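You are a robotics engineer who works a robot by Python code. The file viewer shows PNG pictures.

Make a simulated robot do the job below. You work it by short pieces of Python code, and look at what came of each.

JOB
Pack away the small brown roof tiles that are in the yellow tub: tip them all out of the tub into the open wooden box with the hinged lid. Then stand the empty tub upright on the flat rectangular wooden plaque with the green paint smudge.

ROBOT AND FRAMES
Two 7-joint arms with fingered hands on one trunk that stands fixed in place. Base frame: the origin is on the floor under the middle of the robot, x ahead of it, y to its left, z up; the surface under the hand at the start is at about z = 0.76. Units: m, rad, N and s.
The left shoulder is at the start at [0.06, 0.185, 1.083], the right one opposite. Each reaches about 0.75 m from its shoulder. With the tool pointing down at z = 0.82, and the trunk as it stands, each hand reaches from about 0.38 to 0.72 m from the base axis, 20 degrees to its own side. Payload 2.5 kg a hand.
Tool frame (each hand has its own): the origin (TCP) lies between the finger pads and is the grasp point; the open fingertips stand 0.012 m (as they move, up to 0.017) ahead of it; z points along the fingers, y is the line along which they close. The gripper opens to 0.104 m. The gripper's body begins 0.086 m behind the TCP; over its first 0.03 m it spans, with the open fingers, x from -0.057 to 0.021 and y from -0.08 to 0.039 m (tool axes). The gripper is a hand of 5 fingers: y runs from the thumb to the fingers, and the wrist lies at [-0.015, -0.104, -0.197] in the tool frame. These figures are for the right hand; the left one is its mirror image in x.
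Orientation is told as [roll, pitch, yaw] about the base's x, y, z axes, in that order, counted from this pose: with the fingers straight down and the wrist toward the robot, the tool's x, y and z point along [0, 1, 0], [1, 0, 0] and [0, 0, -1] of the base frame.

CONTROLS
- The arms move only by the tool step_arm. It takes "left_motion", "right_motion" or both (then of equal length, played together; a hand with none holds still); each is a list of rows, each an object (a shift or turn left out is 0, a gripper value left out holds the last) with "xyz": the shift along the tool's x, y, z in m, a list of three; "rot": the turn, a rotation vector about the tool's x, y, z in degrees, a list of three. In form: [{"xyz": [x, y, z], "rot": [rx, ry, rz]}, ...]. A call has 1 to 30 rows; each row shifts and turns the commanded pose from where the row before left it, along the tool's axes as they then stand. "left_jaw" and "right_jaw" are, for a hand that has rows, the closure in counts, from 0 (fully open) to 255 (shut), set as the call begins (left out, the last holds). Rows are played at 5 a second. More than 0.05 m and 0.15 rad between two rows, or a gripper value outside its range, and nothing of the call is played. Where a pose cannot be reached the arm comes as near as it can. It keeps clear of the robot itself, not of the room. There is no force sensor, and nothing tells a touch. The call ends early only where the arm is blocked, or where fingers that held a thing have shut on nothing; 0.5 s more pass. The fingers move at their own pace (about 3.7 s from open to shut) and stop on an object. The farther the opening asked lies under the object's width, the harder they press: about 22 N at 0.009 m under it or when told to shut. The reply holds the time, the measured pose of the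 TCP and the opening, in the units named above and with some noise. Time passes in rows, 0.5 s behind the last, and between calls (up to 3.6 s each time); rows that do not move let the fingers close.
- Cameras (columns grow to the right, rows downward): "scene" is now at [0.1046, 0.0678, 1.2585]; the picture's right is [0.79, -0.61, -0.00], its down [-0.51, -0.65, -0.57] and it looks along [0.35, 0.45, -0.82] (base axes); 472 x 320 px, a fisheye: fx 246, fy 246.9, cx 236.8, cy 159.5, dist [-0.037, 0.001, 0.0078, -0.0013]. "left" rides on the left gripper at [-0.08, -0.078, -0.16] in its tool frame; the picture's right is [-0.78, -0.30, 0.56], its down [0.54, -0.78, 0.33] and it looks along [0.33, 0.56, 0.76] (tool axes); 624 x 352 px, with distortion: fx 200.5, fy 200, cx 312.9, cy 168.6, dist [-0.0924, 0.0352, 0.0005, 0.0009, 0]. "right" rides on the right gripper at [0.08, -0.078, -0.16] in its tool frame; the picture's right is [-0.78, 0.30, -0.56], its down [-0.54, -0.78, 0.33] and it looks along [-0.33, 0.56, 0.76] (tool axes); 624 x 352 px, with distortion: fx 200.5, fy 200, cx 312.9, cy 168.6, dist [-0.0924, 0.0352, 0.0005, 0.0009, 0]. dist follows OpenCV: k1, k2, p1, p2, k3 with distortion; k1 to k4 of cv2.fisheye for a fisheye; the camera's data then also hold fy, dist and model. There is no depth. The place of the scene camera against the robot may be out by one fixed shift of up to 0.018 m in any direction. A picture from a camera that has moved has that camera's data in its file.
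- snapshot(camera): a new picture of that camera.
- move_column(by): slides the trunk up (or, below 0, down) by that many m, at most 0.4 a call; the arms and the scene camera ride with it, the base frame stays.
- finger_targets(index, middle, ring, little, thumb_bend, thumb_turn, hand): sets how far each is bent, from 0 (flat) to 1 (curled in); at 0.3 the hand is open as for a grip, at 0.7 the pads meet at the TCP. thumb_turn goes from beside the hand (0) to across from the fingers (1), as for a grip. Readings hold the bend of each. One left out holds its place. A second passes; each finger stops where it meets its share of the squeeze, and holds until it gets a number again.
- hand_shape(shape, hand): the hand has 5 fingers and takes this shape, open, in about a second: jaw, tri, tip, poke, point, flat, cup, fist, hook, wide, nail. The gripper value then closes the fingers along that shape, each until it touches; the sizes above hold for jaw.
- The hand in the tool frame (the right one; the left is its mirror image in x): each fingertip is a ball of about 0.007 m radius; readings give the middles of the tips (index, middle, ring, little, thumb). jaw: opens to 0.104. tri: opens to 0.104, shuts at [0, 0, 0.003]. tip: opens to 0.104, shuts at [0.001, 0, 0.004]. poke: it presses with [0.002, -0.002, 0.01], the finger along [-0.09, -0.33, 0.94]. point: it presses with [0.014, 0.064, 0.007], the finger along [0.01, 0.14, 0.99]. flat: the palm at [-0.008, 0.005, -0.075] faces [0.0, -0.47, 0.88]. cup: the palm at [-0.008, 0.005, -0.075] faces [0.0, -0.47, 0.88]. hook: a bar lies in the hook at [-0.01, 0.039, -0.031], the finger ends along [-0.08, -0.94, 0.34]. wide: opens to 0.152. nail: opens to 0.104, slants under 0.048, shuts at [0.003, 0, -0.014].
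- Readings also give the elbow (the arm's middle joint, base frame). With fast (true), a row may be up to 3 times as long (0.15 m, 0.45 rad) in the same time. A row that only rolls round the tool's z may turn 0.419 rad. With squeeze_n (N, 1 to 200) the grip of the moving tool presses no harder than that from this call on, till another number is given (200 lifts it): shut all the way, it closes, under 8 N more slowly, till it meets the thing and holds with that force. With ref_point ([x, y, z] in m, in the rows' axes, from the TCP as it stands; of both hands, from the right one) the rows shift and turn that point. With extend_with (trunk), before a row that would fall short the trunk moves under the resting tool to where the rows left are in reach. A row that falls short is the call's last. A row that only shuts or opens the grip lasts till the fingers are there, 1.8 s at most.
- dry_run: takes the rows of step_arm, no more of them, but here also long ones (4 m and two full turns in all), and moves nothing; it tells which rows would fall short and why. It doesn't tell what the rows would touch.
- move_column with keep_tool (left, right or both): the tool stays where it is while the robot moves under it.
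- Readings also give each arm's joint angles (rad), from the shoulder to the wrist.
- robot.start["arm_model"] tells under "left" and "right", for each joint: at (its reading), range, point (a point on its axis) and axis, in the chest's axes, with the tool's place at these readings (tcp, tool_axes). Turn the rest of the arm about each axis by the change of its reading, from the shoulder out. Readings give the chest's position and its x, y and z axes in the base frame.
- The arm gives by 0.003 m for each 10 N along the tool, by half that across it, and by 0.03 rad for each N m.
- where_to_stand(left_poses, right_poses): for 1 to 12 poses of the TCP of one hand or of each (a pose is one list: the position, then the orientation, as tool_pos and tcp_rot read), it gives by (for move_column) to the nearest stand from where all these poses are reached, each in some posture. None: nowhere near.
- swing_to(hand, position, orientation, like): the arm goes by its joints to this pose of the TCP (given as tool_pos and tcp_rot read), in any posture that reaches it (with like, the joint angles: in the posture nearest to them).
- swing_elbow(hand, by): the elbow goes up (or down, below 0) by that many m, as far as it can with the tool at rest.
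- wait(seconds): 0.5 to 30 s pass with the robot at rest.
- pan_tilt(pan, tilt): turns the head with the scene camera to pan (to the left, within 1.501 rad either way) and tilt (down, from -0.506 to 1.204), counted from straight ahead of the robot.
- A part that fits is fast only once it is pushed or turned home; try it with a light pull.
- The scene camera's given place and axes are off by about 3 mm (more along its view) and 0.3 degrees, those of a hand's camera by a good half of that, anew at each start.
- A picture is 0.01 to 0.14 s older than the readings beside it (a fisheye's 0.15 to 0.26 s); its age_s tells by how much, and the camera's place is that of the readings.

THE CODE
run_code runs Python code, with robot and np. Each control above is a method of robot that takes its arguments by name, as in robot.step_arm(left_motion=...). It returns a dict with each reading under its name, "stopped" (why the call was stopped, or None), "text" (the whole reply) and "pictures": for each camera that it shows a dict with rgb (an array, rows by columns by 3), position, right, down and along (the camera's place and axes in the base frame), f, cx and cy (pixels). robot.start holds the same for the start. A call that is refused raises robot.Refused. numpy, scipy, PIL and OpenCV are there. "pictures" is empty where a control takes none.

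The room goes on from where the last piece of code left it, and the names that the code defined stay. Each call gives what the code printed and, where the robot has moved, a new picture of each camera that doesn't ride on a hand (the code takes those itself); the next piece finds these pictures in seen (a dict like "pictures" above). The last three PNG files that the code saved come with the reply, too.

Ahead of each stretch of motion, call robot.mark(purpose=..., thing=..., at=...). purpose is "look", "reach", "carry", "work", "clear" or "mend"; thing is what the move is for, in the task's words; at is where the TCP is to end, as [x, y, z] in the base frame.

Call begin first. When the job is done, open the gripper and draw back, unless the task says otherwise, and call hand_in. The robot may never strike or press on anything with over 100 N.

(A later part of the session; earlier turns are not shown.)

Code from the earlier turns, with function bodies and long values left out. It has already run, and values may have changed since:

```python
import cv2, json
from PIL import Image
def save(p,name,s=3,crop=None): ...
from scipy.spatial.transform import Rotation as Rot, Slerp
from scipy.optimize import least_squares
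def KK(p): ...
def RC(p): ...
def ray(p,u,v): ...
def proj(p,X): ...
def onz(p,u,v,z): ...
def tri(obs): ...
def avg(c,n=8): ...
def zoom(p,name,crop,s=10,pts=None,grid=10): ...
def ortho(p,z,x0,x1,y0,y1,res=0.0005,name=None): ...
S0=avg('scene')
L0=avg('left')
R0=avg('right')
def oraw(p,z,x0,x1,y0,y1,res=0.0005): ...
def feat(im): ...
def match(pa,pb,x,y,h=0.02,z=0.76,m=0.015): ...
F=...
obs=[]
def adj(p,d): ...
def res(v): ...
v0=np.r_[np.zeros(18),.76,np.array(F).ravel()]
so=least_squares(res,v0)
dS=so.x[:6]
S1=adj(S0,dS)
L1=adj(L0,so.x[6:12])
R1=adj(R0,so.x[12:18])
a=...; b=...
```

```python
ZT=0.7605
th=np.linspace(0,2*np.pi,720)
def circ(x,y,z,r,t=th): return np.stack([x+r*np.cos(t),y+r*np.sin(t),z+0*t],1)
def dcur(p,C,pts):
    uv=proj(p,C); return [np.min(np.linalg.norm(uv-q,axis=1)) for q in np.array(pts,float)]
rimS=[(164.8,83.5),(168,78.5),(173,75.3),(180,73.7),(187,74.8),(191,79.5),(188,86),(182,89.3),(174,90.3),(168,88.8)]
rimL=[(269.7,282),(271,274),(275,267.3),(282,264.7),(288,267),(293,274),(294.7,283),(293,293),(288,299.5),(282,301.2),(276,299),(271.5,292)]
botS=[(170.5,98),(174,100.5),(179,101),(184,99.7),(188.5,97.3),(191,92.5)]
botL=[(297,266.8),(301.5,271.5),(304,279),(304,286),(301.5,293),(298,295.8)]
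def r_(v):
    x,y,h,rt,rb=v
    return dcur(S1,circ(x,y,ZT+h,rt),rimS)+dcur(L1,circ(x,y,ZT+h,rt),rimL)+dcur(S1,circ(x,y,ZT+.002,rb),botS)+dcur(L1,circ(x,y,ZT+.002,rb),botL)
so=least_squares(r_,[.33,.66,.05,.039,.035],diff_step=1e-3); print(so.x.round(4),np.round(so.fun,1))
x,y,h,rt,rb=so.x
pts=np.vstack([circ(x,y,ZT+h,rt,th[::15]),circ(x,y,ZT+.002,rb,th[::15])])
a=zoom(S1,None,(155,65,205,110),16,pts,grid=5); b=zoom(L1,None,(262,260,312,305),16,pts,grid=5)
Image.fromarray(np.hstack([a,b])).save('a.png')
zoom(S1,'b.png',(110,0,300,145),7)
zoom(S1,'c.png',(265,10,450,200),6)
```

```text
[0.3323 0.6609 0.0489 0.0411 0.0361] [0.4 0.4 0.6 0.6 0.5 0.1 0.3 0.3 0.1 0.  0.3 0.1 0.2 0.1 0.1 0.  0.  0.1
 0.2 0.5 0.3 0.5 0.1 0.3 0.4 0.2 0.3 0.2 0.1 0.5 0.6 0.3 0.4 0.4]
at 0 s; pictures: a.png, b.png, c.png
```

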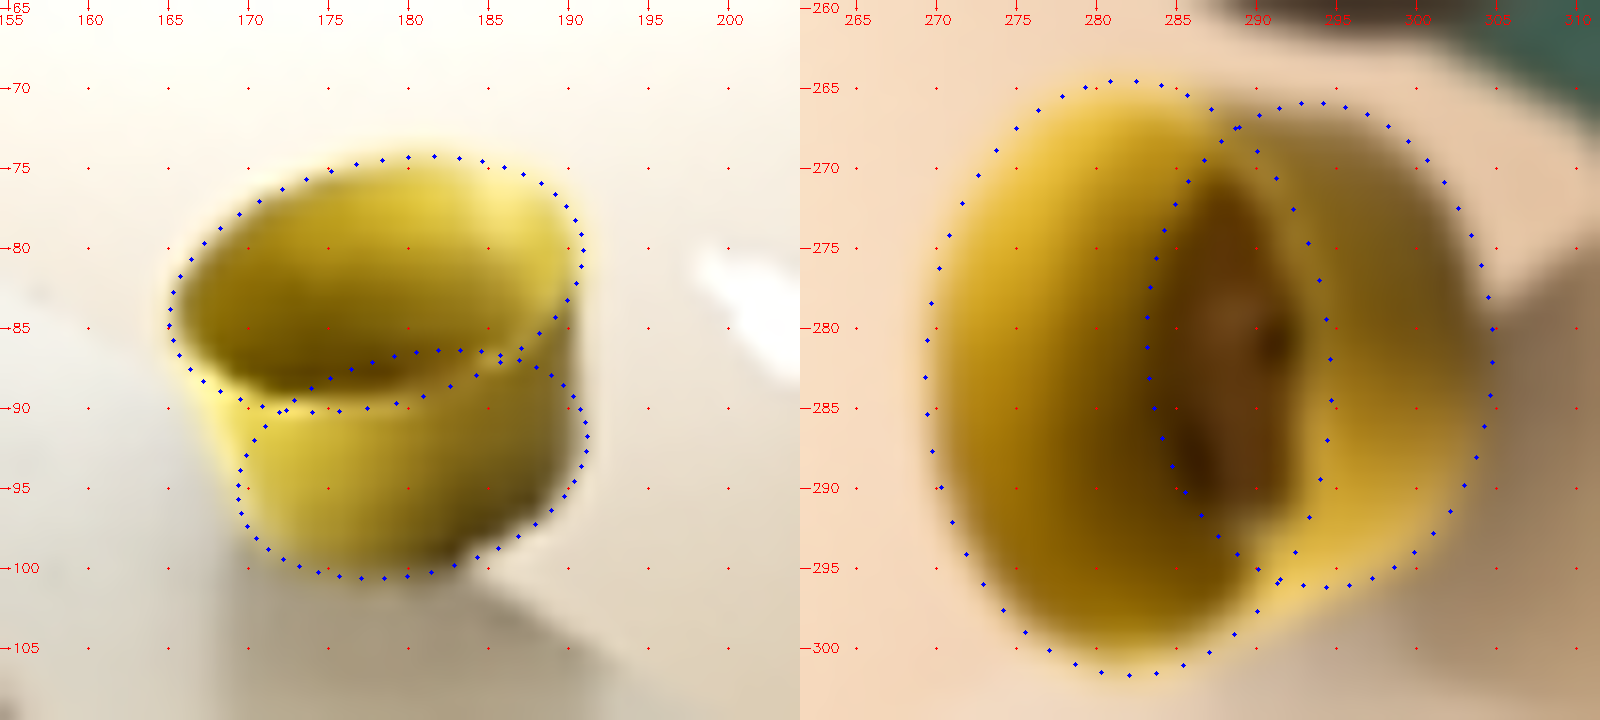

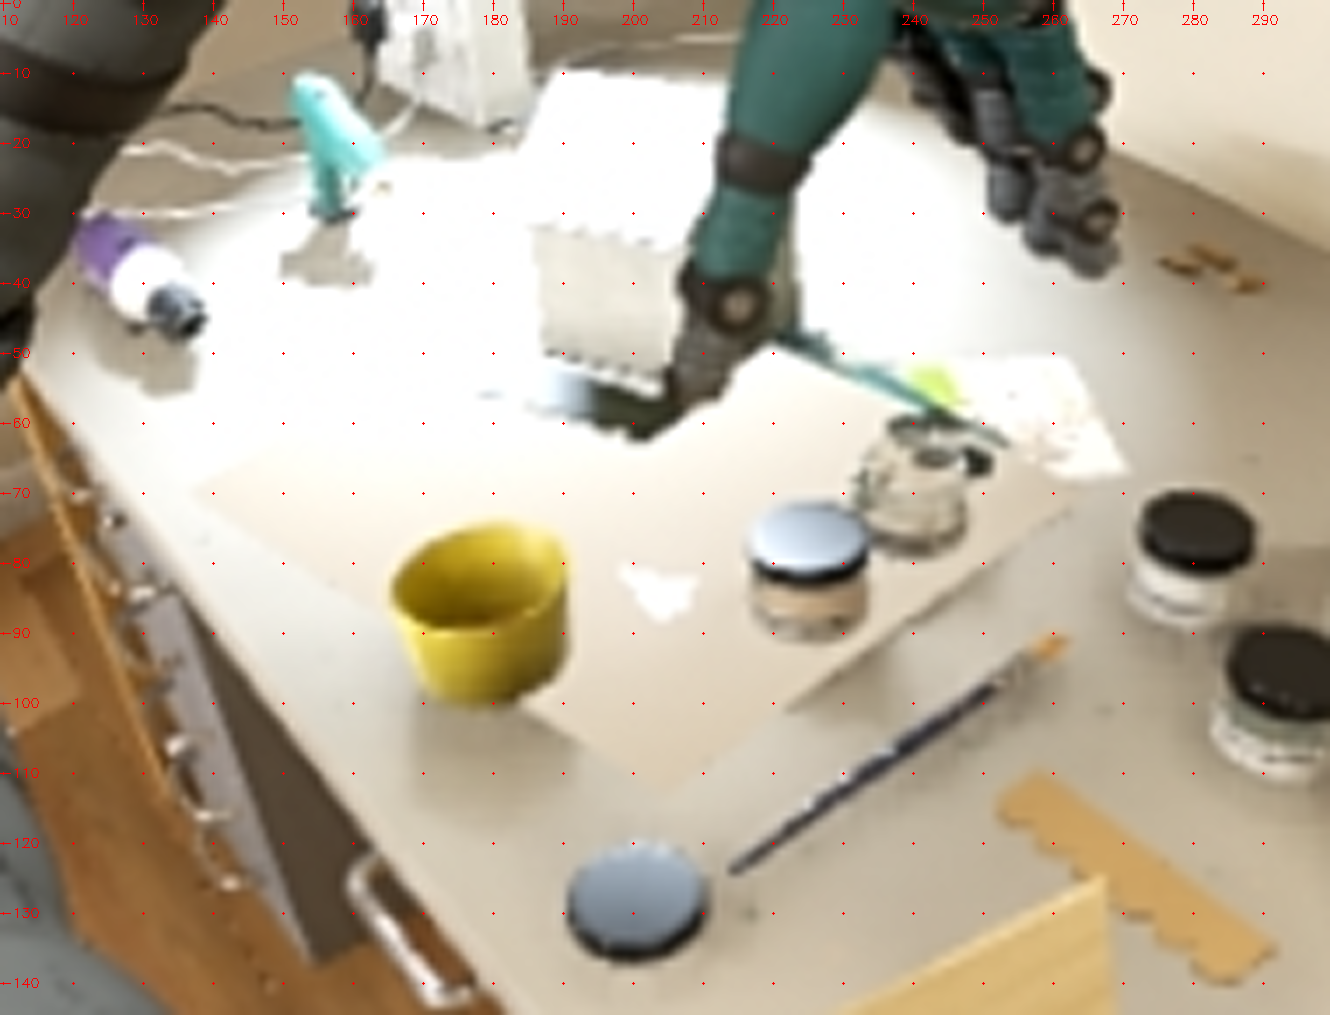

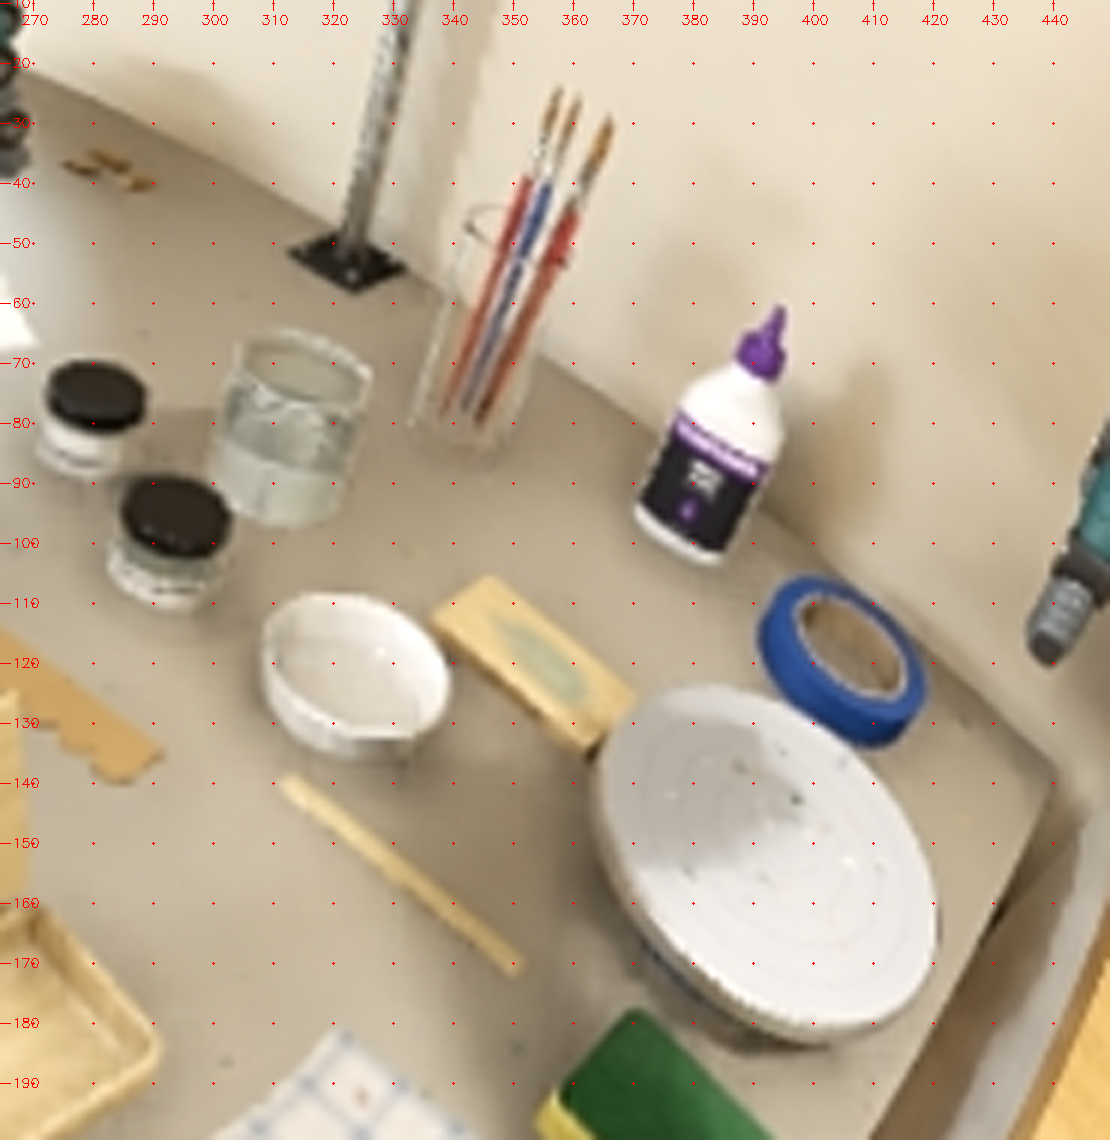

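```python
robot.mark(purpose="look",thing="space above the yellow tub",at=[0.3427,0.3735,1.0611])
r=robot.pan_tilt(pan=0.85,tilt=0.5); print(r['text'])
S2=adj(avg('scene',1),dS); S2=adj(avg('scene'),dS)
save(S2,'a.png',3.5)
```

```text
time: 1.3
left_tool_pos: [0.3427, 0.3731, 1.0614]
left_tcp_rot: [-0.002, 0.001, 0.0]
left_width: 0.1035
left_shape: jaw
left_bend: [0.3, 0.3, 0.3, 0.3, 0.3, 0.97]
left_fingertips: [[-0.0066, 0.0569, 0.0025], [0.0109, 0.0593, 0.0041], [0.0284, 0.0597, 0.0005], [0.0426, 0.0571, -0.0189], [0.0003, -0.0589, 0.0017]]
left_joint angles: [0.003, 1.484, 0.84, 1.986, 1.587, -1.775, 0.358]
left_elbow: [0.0716, 0.4555, 1.0772]
right_tool_pos: [0.5404, 0.0449, 1.08]
right_tcp_rot: [-0.002, 0.003, -0.002]
right_width: 0.1036
right_shape: jaw
right_bend: [0.3, 0.3, 0.3, 0.3, 0.3, 0.97]
right_fingertips: [[0.0053, 0.0585, 0.0028], [-0.0104, 0.0586, 0.0039], [-0.0281, 0.059, -0.0007], [-0.0436, 0.0568, -0.0192], [0.0, -0.0595, 0.0014]]
right_joint angles: [1.983, 0.051, -1.443, 1.082, -1.833, 1.56, -2.124]
right_elbow: [0.307, -0.1811, 1.1929]
trunk travel left (down, up): [-0.638, 0.212]
chest position: [0.0032, 0.0035, 1.0837]
chest axes: [[1.0, 0.0, -0.0033], [0.0, 1.0, -0.0023], [0.0033, 0.0023, 1.0]]
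head pan, tilt: [0.85, 0.497]
at 1 s; pictures: scene, a.png
```

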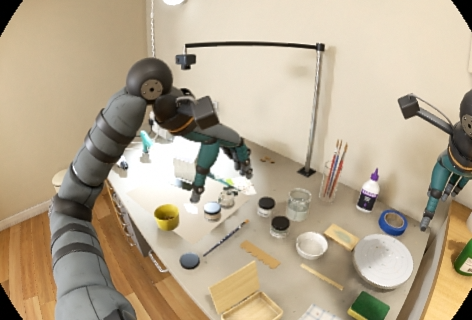

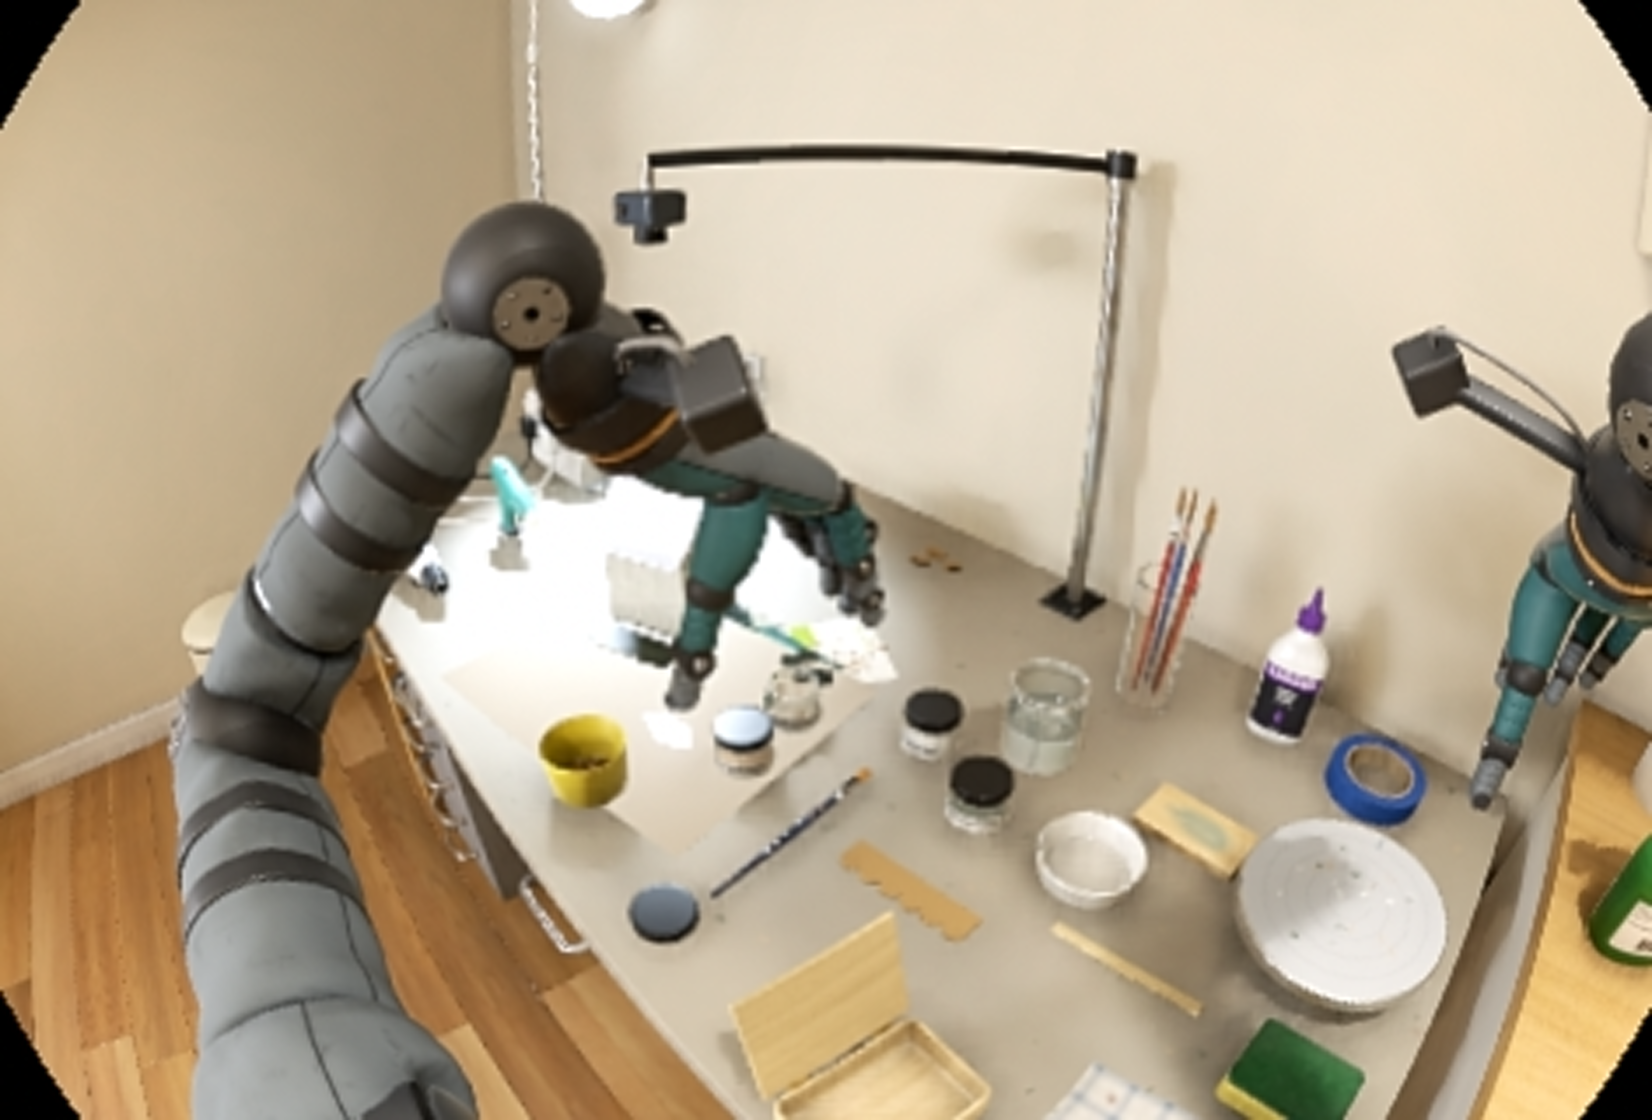

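```python
print(S2['position'])
print('cam on boom',tri([(S2,650/3.5,235/3.5),(L1,80/2.5,525/2.5)]))
zoom(R1,'a.png',(40,20,300,230),5)
zoom(L1,'b.png',(285,5,490,160),6)
zoom(S2,'c.png',(265,180,425,300),8)
```

```text
[0.12457425 0.08815398 1.30812107]
cam on boom (array([0.5234, 0.7916, 1.2124]), [array([-0.4,  0.2]), array([-0. , -0.9])])
at 1 s; pictures: a.png, b.png, c.png
```

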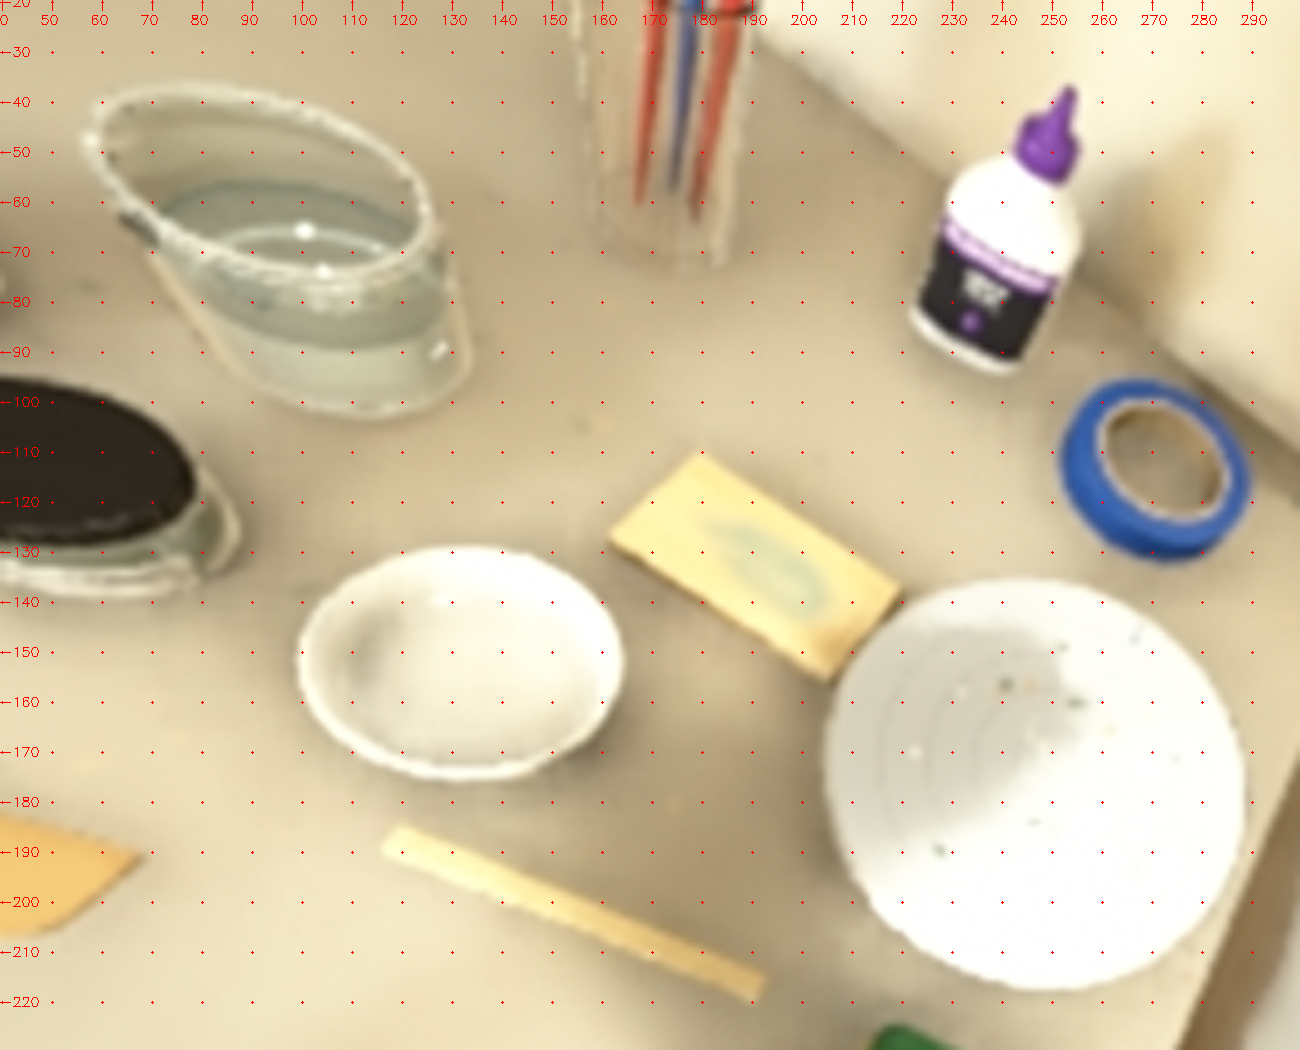

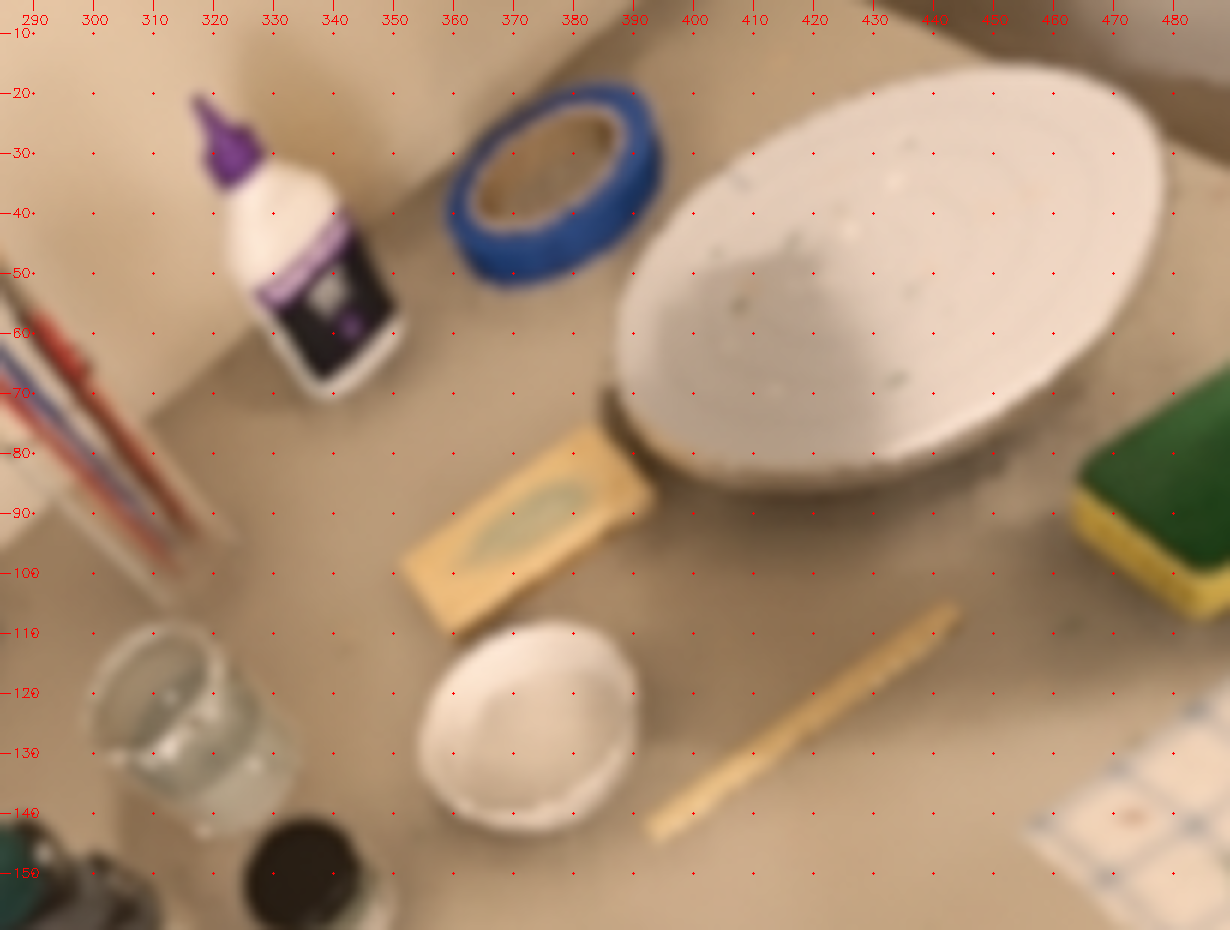

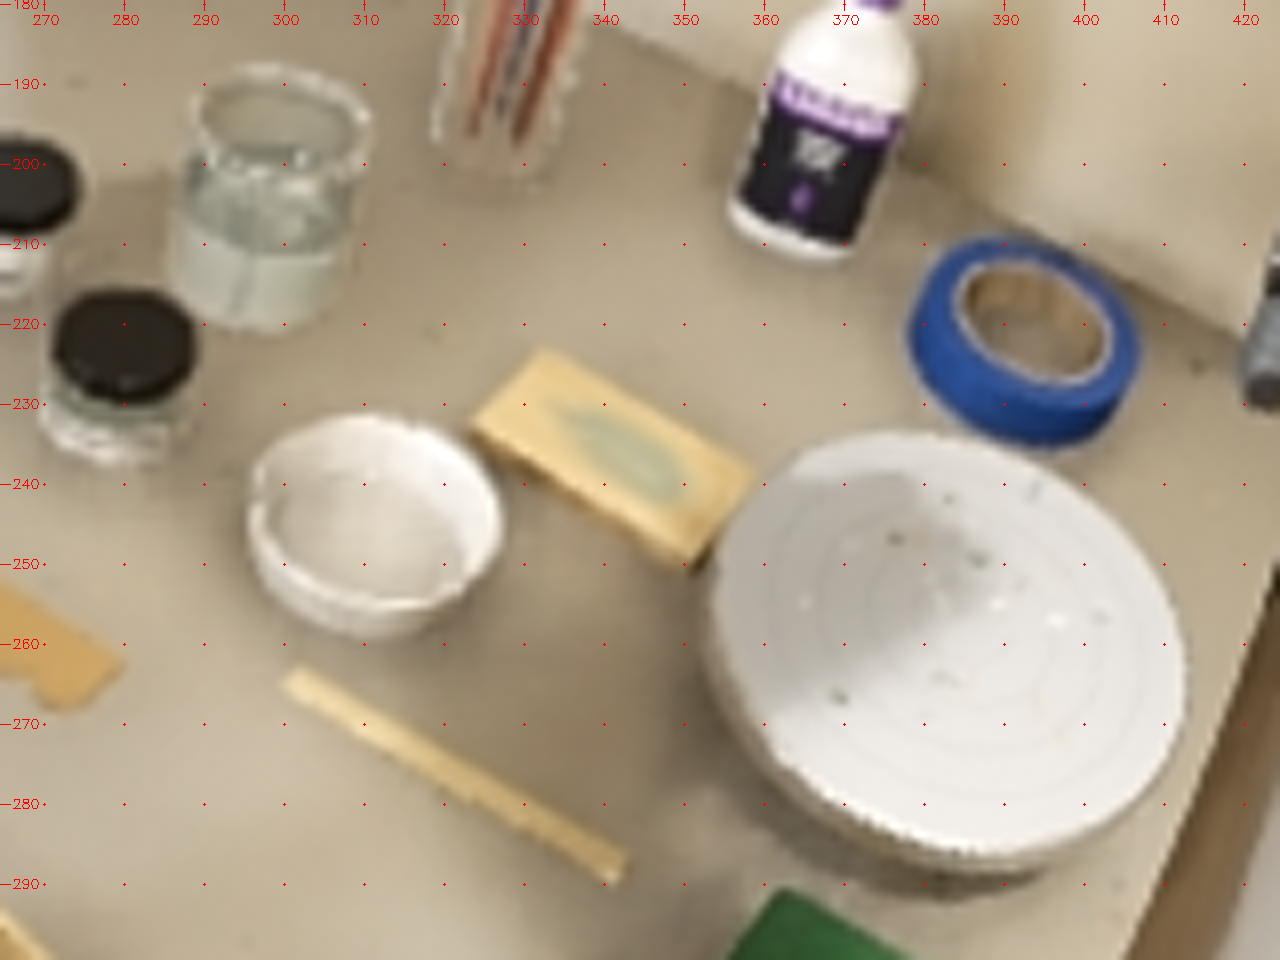

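```python
def fitc(data,v0):
    f=lambda v: sum([dcur(p,circ(*v),pts) for p,pts in data],[])
    so=least_squares(f,v0,diff_step=1e-3); return so.x.round(4),np.round(np.abs(so.fun).max(),1)
print('bowl',fitc([(R1,[(99,152),(132,128.7),(164.5,152),(131,175.7),(108,136.5),(155,168.5)]),(S2,[(295.3,244),(311,231.3),(327.3,244),(311,255.5)]),(L1,[(354,129),(377,108),(391,123)])],[.58,.29,.79,.046]))
print('tt',fitc([(R1,[(204,172),(244,135),(288.5,180),(250,217.7),(216,146),(277,206)]),(S2,[(353.5,254),(378,233.3),(412.7,264),(387,286.7)]),(L1,[(387,62),(453,15),(478.5,34),(418,83.5)])],[.67,.07,.80,.1]))
print('glass',fitc([(R1,[(56,48),(80,36),(127,62),(105,77)]),(S2,[(288,194),(299,187.3),(311,196),(300,202)]),(L1,[(298.5,124),(313,108),(322,118)])],[.68,.41,.85,.036]))
print('tt spot',tri([(R1,240.7,156.5),(S2,376.5,246.7),(L1,407.5,55)]),tri([(R1,227.5,189.5),(S2,369.4,266.6),(L1,434,67.7)]))
for o in [[(R1,161,127),(S2,323,232),(L1,359.5,110.5)],[(R1,179.3,110),(S2,332.7,223),(L1,351,99)],[(R1,220,138),(S2,359.3,238.5),(L1,383,75)],[(R1,205.3,155.3),(S2,351,249),(L1,394,86.5)]]: print('plaque',tri(o))
print('jar',tri([(S2,280,222),(L1,335,150.5)]))
AM=robot.start['arm_model']['left']
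q_at=np.array(AM['at']); QR=np.array(AM['range']); JP=np.array(AM['point']); JA=np.array(AM['axis']); JA/=np.linalg.norm(JA,axis=1)[:,None]
T0=np.array(AM['tcp']); RT0=Rot.from_matrix(np.array(AM['tool_axes']).T).as_matrix()
CH=np.array(robot.start['chest position']); CR=Rot.from_matrix(np.array(robot.start['chest axes']).T).as_matrix()
def rv(a,t):
    K=np.array([[0,-a[2],a[1]],[a[2],0,-a[0]],[-a[1],a[0],0]]); return np.eye(3)+np.sin(t)*K+(1-np.cos(t))*K@K
def fk(q,dz=0):
    R=CR.copy(); t=CH+np.array([0,0,dz]); pts=[];axs=[]
    for i in range(7):
        pts.append(R@JP[i]+t); axs.append(R@JA[i])
        Ri=rv(JA[i],q[i]-q_at[i]); t=t+R@(JP[i]-Ri@JP[i]); R=R@Ri
    return R@T0+t,R@RT0,np.array(pts),np.array(axs)
RB=np.array([[0,1,0],[1,0,0],[0,0,-1.]]).T
def rpy2R(e): return Rot.from_euler('xyz',e).as_matrix()@RB
def R2rpy(R): return Rot.from_matrix(R@RB.T).as_euler('xyz')
p,R,pts,axs=fk(q_at); print(p,R2rpy(R),pts.round(3))
```

```text
bowl (array([0.5862, 0.2866, 0.788 , 0.0481]), np.float64(0.4))
tt (array([0.6653, 0.0771, 0.8054, 0.099 ]), np.float64(1.3))
glass (array([0.6858, 0.4163, 0.8408, 0.0388]), np.float64(1.0))
tt spot (array([0.6877, 0.1168, 0.8085]), [array([ 0., -0.]), array([ 0.1, -0.2]), array([0.1, 0.3])]) (array([0.6043, 0.1024, 0.8081]), [array([-0.,  0.]), array([0., 0.]), array([-0.1, -0. ])])
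plaque (array([0.6632, 0.2919, 0.7732]), [array([-0.3, -0.2]), array([0.2, 0.1]), array([-0.1, -0. ])])
plaque (array([0.7255, 0.2923, 0.7692]), [array([ 0., -0.]), array([-0.2,  0.1]), array([-0.1, -0.2])])
plaque (array([0.7183, 0.1825, 0.7748]), [array([-0.3, -0.3]), array([0.2, 0.1]), array([ 0.1, -0. ])])
plaque (array([0.659 , 0.1835, 0.7754]), [array([-0.1,  0. ]), array([0. , 0.2]), array([-0.2, -0.2])])
jar (array([0.5691, 0.3981, 0.8098]), [array([-0.1,  0. ]), array([-0. , -0.1])])
[0.33824001 0.37275819 1.06454493] [ 0.0010996  -0.00240041 -0.00080036] [[0.06  0.126 1.084]
 [0.06  0.186 1.084]
 [0.06  0.267 1.076]
 [0.073 0.456 1.074]
 [0.128 0.447 1.137]
 [0.233 0.388 1.262]
 [0.267 0.388 1.218]]
at 1 s; pictures: none, as the robot has not moved
```

```python
def seg(a,b,ra,rb,n=4):
    a=np.array(a,float);b=np.array(b,float)
    return [np.r_[a+(b-a)*t,ra+(rb-ra)*t] for t in np.linspace(0,1,n)]
def hand(w=0.104):
    y=w/2+0.007; d=y-0.059; H={}
    for n,xt,xk,zt,zk in [('index',-.006,-.012,.004,-.072),('middle',.011,.009,.004,-.07),('ring',.028,.028,0,-.073),('little',.043,.047,-.016,-.079)]:
        k=(xk,.03,zk); p=((xt+xk)/2,.06+d*.45,zk*.55+zt*.45); dd=(xt,.064+d*.78,zt-.02); t=(xt,y,zt)
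        H[n]=seg(k,p,.011,.0095)+seg(p,dd,.0095,.009,3)+seg(dd,t,.009,.0075,3)
    H['thumb']=seg((-.003,-.035,-.09),(0,-.05+-d*.5,-.048),.018,.012)+seg((0,-.05-d*.5,-.048),(0,-.058-d*.8,-.02),.012,.01)+seg((0,-.058-d*.8,-.02),(0,-y,.002),.01,.008)
    H['palm']=sum([seg((x,.022,-.079),(x*.7+.005,-.04,-.115),.014,.02) for x in(-.008,.009,.026,.043)],[])
    H['wrist']=seg((.015,-.06,-.138),(.015,-.104,-.197),.037,.034)
    H['cam']=seg((-.085,-.086,-.171),(-.02,-.075,-.155),.024,.01,2)+seg((-.06,-.085,-.17),(-.03,-.085,-.17),.014,.014,3)
    return {k:np.array(v) for k,v in H.items()}
def overlay(p,pos,R,H,name,crop,s,mirror=False):
    im=zoom(p,None,crop,s,grid=1000)
    for k,S in H.items():
        X=S[:,:3]*([-1,1,1] if mirror else 1)@R.T+pos; uv=proj(p,X)
        for q,x,r in zip(uv,X,S[:,3]):
            cv2.circle(im,(int((q[0]-crop[0]+.5)*s),int((q[1]-crop[1]+.5)*s)),int(r/np.linalg.norm(x-p['position'])*p['f']*s),(255,0,0),1)
    Image.fromarray(im).save(name)
overlay(S2,np.array(r['left_tool_pos']) if False else np.array([0.3427,0.3733,1.0612]),RB,hand(),'a.png',(100,40,280,220),6)
overlay(S2,np.array([0.5403,0.045,1.0802]),RB,hand(),'b.png',(380,70,472,240),6,True)
```

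```text
at 1 s; pictures: a.png, b.png
```

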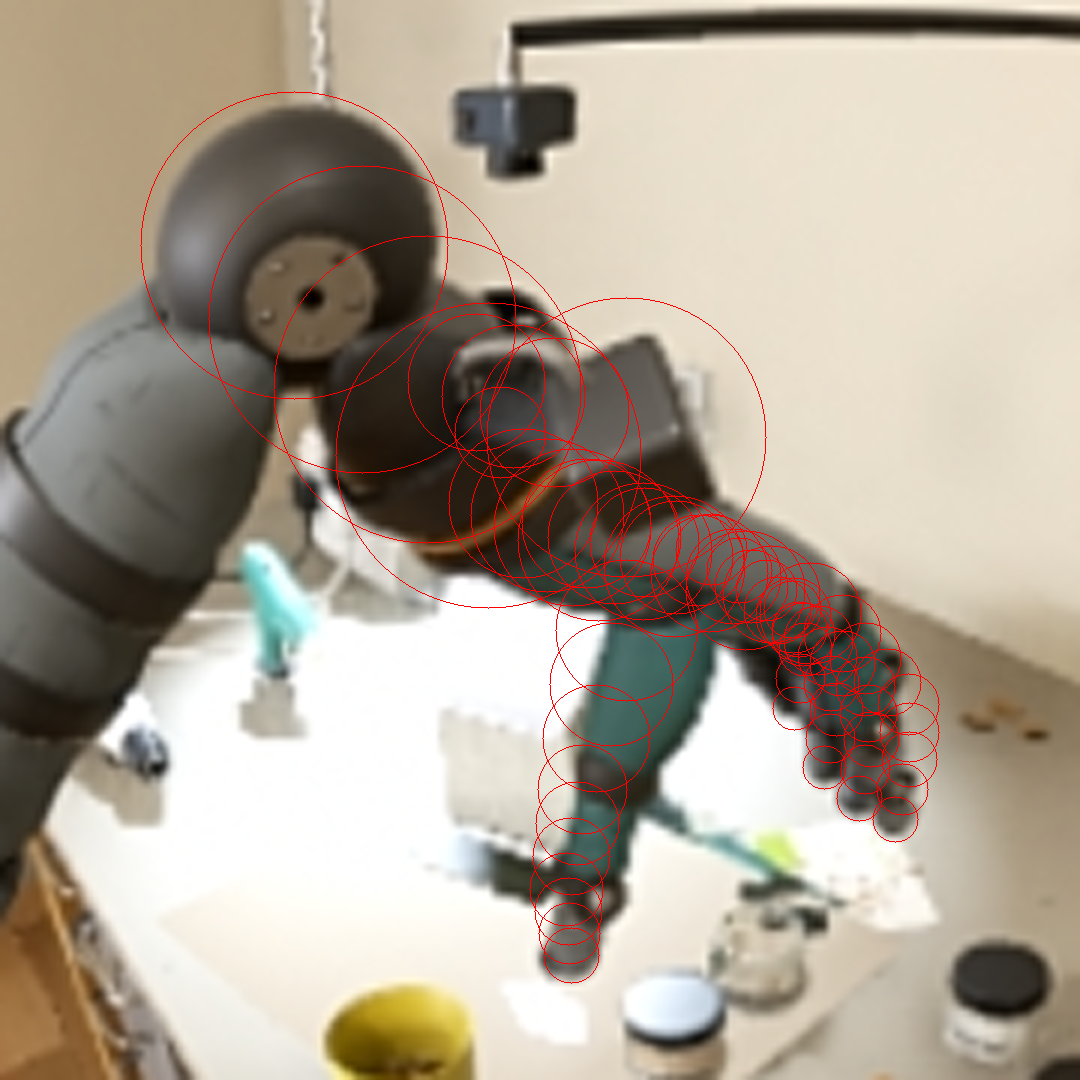

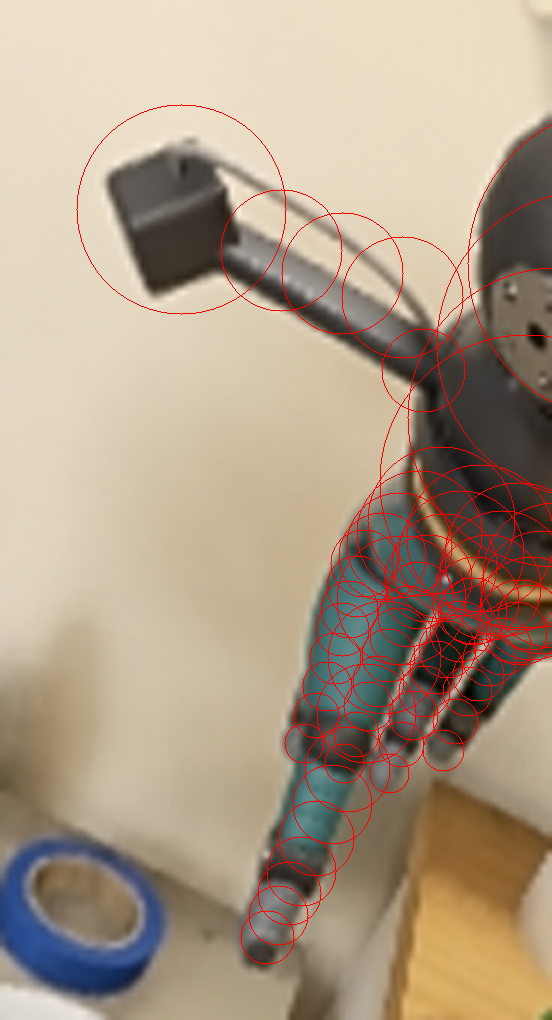

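```python
def hand(w=0.104):
    y=w/2+0.007; d=y-0.059; H={}
    for n,xt,xk,zt,zk in [('index',-.006,-.012,.004,-.072),('middle',.011,.009,.004,-.07),('ring',.028,.028,0,-.073),('little',.043,.047,-.017,-.079)]:
        k=(xk,.031,zk); p=((xt+xk)/2,.053+d*.4,zk*.55+zt*.45); dd=(xt,.062+d*.72,zt-.02); t=(xt,y,zt)
        H[n]=seg(k,p,.011,.0095)+seg(p,dd,.0095,.009,3)+seg(dd,t,.009,.0075,3)
    H['thumb']=seg((-.003,-.027,-.09),(-.002,-.045-d*.5,-.05),.018,.012)+seg((-.002,-.045-d*.5,-.05),(0,-.058-d*.75,-.02),.012,.01)+seg((0,-.058-d*.75,-.02),(0,-y,.002),.01,.008)
    H['palm']=sum([seg((x,.022,-.079),(x*.7+.005,-.04,-.115),.014,.02) for x in(-.008,.009,.026,.043)],[])
    H['wrist']=seg((.015,-.063,-.142),(.015,-.104,-.197),.035,.033)
    H['cam']=seg((-.085,-.086,-.171),(-.02,-.075,-.155),.022,.01,2)+seg((-.06,-.085,-.17),(-.03,-.085,-.17),.014,.014,3)
    return {k:np.array(v) for k,v in H.items()}
def Rz(d): return rv([0,0,1],np.radians(d))
def Ry(d): return rv([0,1,0],np.radians(d))
def Rx(d): return rv([1,0,0],np.radians(d))
def sdbox(X,c,R,h):
    d=np.abs((X-c)@R)-h; return np.linalg.norm(np.maximum(d,0),axis=1)+np.minimum(d.max(1),0)
def sdcyl(X,x,y,r,top):
    d=np.stack([np.hypot(X[:,0]-x,X[:,1]-y)-r,X[:,2]-top],1); return np.linalg.norm(np.maximum(d,0),axis=1)+np.minimum(d.max(1),0)
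BC=np.array([.3078,.2458]); BR=Rz(-4.2)
OB={'table':lambda X:sdbox(X,np.array([.59,.75,.40]),np.eye(3),np.array([.353,.8,.361])),
 'box':lambda X:sdbox(X,np.r_[BC,.775],BR,np.array([.061,.042,.015])),
 'lid':lambda X:sdbox(X,np.array([.312,.3035,.836]),BR@Rx(-16.5),np.array([.061,.003,.047])),
 'bowl':lambda X:sdcyl(X,.586,.287,.048,.79),'tt':lambda X:sdcyl(X,.665,.077,.1,.809),
 'glass':lambda X:sdcyl(X,.686,.416,.04,.845),'jar':lambda X:sdcyl(X,.569,.398,.03,.812),
 'jar2':lambda X:sdcyl(X,.468,.595,.03,.812),'cap':lambda X:sdcyl(X,.30,.48,.03,.775),
 'plaque':lambda X:sdbox(X,np.array([.6915,.2375,.767]),np.eye(3),np.array([.031,.055,.006])),
 'sponge':lambda X:sdbox(X,np.array([.505,.035,.776]),np.eye(3),np.array([.035,.05,.016]))}
def flat(H):
    return np.vstack(list(H.values())),sum([[k]*len(v) for k,v in H.items()],[])
def clear(pos,R,HS,obs=None):
    S,N=HS; X=S[:,:3]@R.T+pos; best=(9,'','')
    for k in (obs or OB):
        d=OB[k](X)-S[:,3]; i=d.argmin()
        if d[i]<best[0]: best=(round(float(d[i]),4),N[i],k)
    return best
TH_,RT_,RB_=0.049,0.0405,0.0355
def grasp(al,ga,h,off=(0,0)):
    a=np.radians(al); z=np.array([np.sin(a),0,-np.cos(a)]); x=np.array([-np.cos(a),0,-np.sin(a)])
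    return np.array([off[0],off[1],h]),Rx(ga)@np.stack([x,np.cross(z,x),z],1)
tt_=np.linspace(0,2*np.pi,36,endpoint=False)
TUBP=np.vstack([circ(0,0,TH_,RT_,tt_),circ(0,0,0,RB_,tt_),circ(0,0,TH_/2,(RT_+RB_)/2,tt_)])
TUBS=(np.c_[TUBP,np.zeros(len(TUBP))],['tub']*len(TUBP))
def pourpose(lip,theta,psi,beta):
    Rt=Rz(psi)@Ry(theta)@Rz(-beta); l=Rz(beta)@np.array([RT_,0,TH_])
    return np.array(lip)-Rt@l,Rt
def tool(tp,G): return tp[0]+tp[1]@G[0],tp[1]@G[1]
HC=flat(hand(.076)); HO=flat(hand(.104))
for al,ga,h in [(45,5,.032),(55,6,.034),(62,8,.035)]:
    G=grasp(al,ga,h); Hh=hand(.076)
    print(al,{k:(G[1]@Hh[k][-1,:3]+G[0]).round(3).tolist() for k in ['index','middle','ring','little','thumb','wrist']})
    print(' grasp',clear(*tool((np.array([.332,.661,ZT]),Rz(30)),G),HO))
    for ph in(-60,-45,-30,-15,0,15,30,45): print('  place',ph,clear(*tool((np.array([.6915,.243,.773]),Rz(ph)),G),HO))
    for theta in (90,110,130):
        print(' theta',theta)
        for beta in(-60,-30,0,30):
            print('   b',beta,' '.join('%4d'%(1000*min(clear(*tool(pourpose([.308,.24,.80],theta,psi,beta),G),HC)[0],clear(*pourpose([.308,.24,.80],theta,psi,beta),TUBS,['lid'])[0])) for psi in range(0,360,20)))
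```

```text
45 {'index': [0.007, 0.045, 0.037], 'middle': [-0.005, 0.046, 0.025], 'ring': [-0.02, 0.047, 0.016], 'little': [-0.042, 0.046, 0.018], 'thumb': [0.001, -0.045, 0.027], 'wrist': [-0.15, -0.115, 0.151]}
 grasp (0.0094, 'ring', 'table')
  place -60 (0.0134, 'ring', 'plaque')
  place -45 (0.0114, 'ring', 'plaque')
  place -30 (0.0065, 'thumb', 'tt')
  place -15 (0.0017, 'thumb', 'tt')
  place 0 (-0.0008, 'thumb', 'tt')
  place 15 (-0.0054, 'little', 'bowl')
  place 30 (-0.0057, 'little', 'bowl')
  place 45 (-0.0057, 'little', 'bowl')
 theta 90
   b -60    0   -5    0    0    0  -17  -18  -18  -17  -20  -14    0    0    1    0   -1    0    0
   b -30   16   20   19   18    7  -12  -16  -20  -14  -12    0    0    0    1    0   -1    2   12
   b 0    3    7   11   10   13   11    8   10   10    6    3    0    0    1    0   -1    2    4
   b 30  -11   -2   -4   -1    7   14   14   14   14   14    7    0    0    1    0   -3   -9  -11
 theta 110
   b -60  -52  -52  -52  -52  -52  -52  -52  -51  -23  -18    2    7    7    7  -15  -52  -52  -52
   b -30    3    3    3   -7  -16  -17  -15  -18  -17   -3    4   10   10   11    9    3    3    3
   b 0    1   -1  -10  -16  -19  -16  -18  -16    2    7   10   11   10   11   11   10   13    9
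   b 30  -11  -13  -18  -14  -13  -16   -9   11   16   17   16   11   10   11   11   10    2   -8
 theta 130
   b -60  -96  -96  -96  -96  -96  -96  -96  -76  -47  -21    1    2    2    1  -10  -57  -96  -96
   b -30  -50  -50  -50  -50  -50  -50  -50  -50  -13   -6    7   17   24   24   -2  -50  -50  -50
   b 0   -5  -12  -15  -11  -14  -13  -19  -13   -7    6   16   24   24   24   -5   -5   -5   -5
   b 30  -12  -11  -10  -16  -13  -12  -13   -5   12   17   17   17   15   15   15   15   11   -4
55 {'index': [0.007, 0.044, 0.041], 'middle': [-0.003, 0.046, 0.027], 'ring': [-0.016, 0.047, 0.016], 'little': [-0.039, 0.047, 0.013], 'thumb': [0.002, -0.045, 0.028], 'wrist': [-0.17, -0.114, 0.123]}
 grasp (0.0068, 'little', 'table')
  place -60 (0.0135, 'little', 'plaque')
  place -45 (0.0106, 'ring', 'plaque')
  place -30 (0.0065, 'thumb', 'tt')
  place -15 (0.0018, 'thumb', 'tt')
  place 0 (-0.0017, 'thumb', 'tt')
  place 15 (-0.0046, 'little', 'bowl')
  place 30 (-0.0097, 'little', 'bowl')
  place 45 (-0.0097, 'little', 'bowl')
 theta 90
   b -60    3    3    3    3    3   -6  -16  -17  -18  -15  -15    0    0    1    0   -1    2    3
   b -30   16   19   19   18   18    2   -8  -13  -12   -4    0    0    0    1    0   -1    2   12
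   b 0    4    7   14   18   23   25   21   19   11    6    3    0    0    1    0   -1    1    4
   b 30  -11   -2   -1    3   14   14   14   14   14   14    7    0    0    1    0   -6  -11  -11
 theta 110
   b -60  -34  -34  -34  -34  -34  -34  -34  -34  -14  -18   -5    9    9    9    9  -34  -34  -34
   b -30    9   12   10    0  -11  -17  -14  -17  -17   -5    3   11   10   11   11   10   13   19
   b 0    2    0   -5  -12  -12   -8  -10   -5    6    8   10   11   10   11   11   10   13   10
   b 30  -12  -13  -15  -12  -14   -6    6   16   16   16   16   11   10   11   11    9    0  -10
 theta 130
   b -60  -77  -77  -77  -77  -77  -77  -77  -77  -41  -20   -3    9    9    9    9  -33  -77  -77
   b -30  -22  -22  -22  -22  -22  -22  -22  -22  -13   -7    7   17   24   24   13  -22  -22  -22
   b 0   -1  -11  -14  -11  -16  -14  -11  -14   -4    7   16   24   24   24   24   24   23    0
   b 30  -12  -12  -12  -14  -12  -14  -16    1   12   17   17   16   16   16   16   16    9   -5
62 {'index': [0.006, 0.044, 0.045], 'middle': [-0.002, 0.046, 0.03], 'ring': [-0.013, 0.048, 0.017], 'little': [-0.035, 0.049, 0.012], 'thumb': [0.002, -0.044, 0.028], 'wrist': [-0.181, -0.114, 0.099]}
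 grasp (0.0055, 'little', 'table')
  place -60 (0.0116, 'little', 'plaque')
  place -45 (0.0092, 'palm', 'bowl')
  place -30 (0.0062, 'palm', 'bowl')
  place -15 (0.002, 'thumb', 'tt')
  place 0 (-0.0024, 'thumb', 'tt')
  place 15 (-0.0069, 'little', 'bowl')
  place 30 (-0.011, 'little', 'bowl')
  place 45 (-0.011, 'little', 'bowl')
 theta 90
   b -60    3    3    3    3    3    3  -19  -17  -17  -16  -18   -7    0    1    0   -1    2    3
   b -30   17   19   19   18   18   15   -1   -7   -9   -5   -2    0    0    1    0   -1    2   12
   b 0    5    7   15   24   30   36   29   23   12    6    3    0    0    1    0   -1    0    2
   b 30  -12   -1    1    8   15   15   15   15   15   15    7    0    0    1    0   -8  -12  -11
 theta 110
   b -60  -23  -23  -23  -23  -23  -23  -23  -23  -23  -17  -11    8   10   10   10  -23  -23  -23
   b -30   15   13   11    5   -3  -16  -18  -16  -18   -9    3   11   10   11   11   10   13   19
   b 0    2    0   -1   -7   -5    0   -1    1    7    8   10   11   10   11   11   10   13    9
   b 30  -12  -12  -15  -16   -8    2   16   16   16   16   16   11   10   11   11    8   -2  -11
 theta 130
   b -60  -62  -62  -62  -62  -62  -62  -62  -62  -50  -13   -6   11   13   13   13  -13  -62  -62
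   b -30   -9   -1   -8  -12  -12  -16  -13  -15  -13   -7    7   17   24   24   24   -1   -1   -1
   b 0   -1  -10  -15  -12  -13  -12  -14  -16   -1    8   16   24   24   24   24   24   24   12
   b 30  -11  -12  -13  -13  -14  -17  -16    6   12   15   15   15   15   15   15   15    8   -6
at 1 s; pictures: none, as the robot has not moved
```

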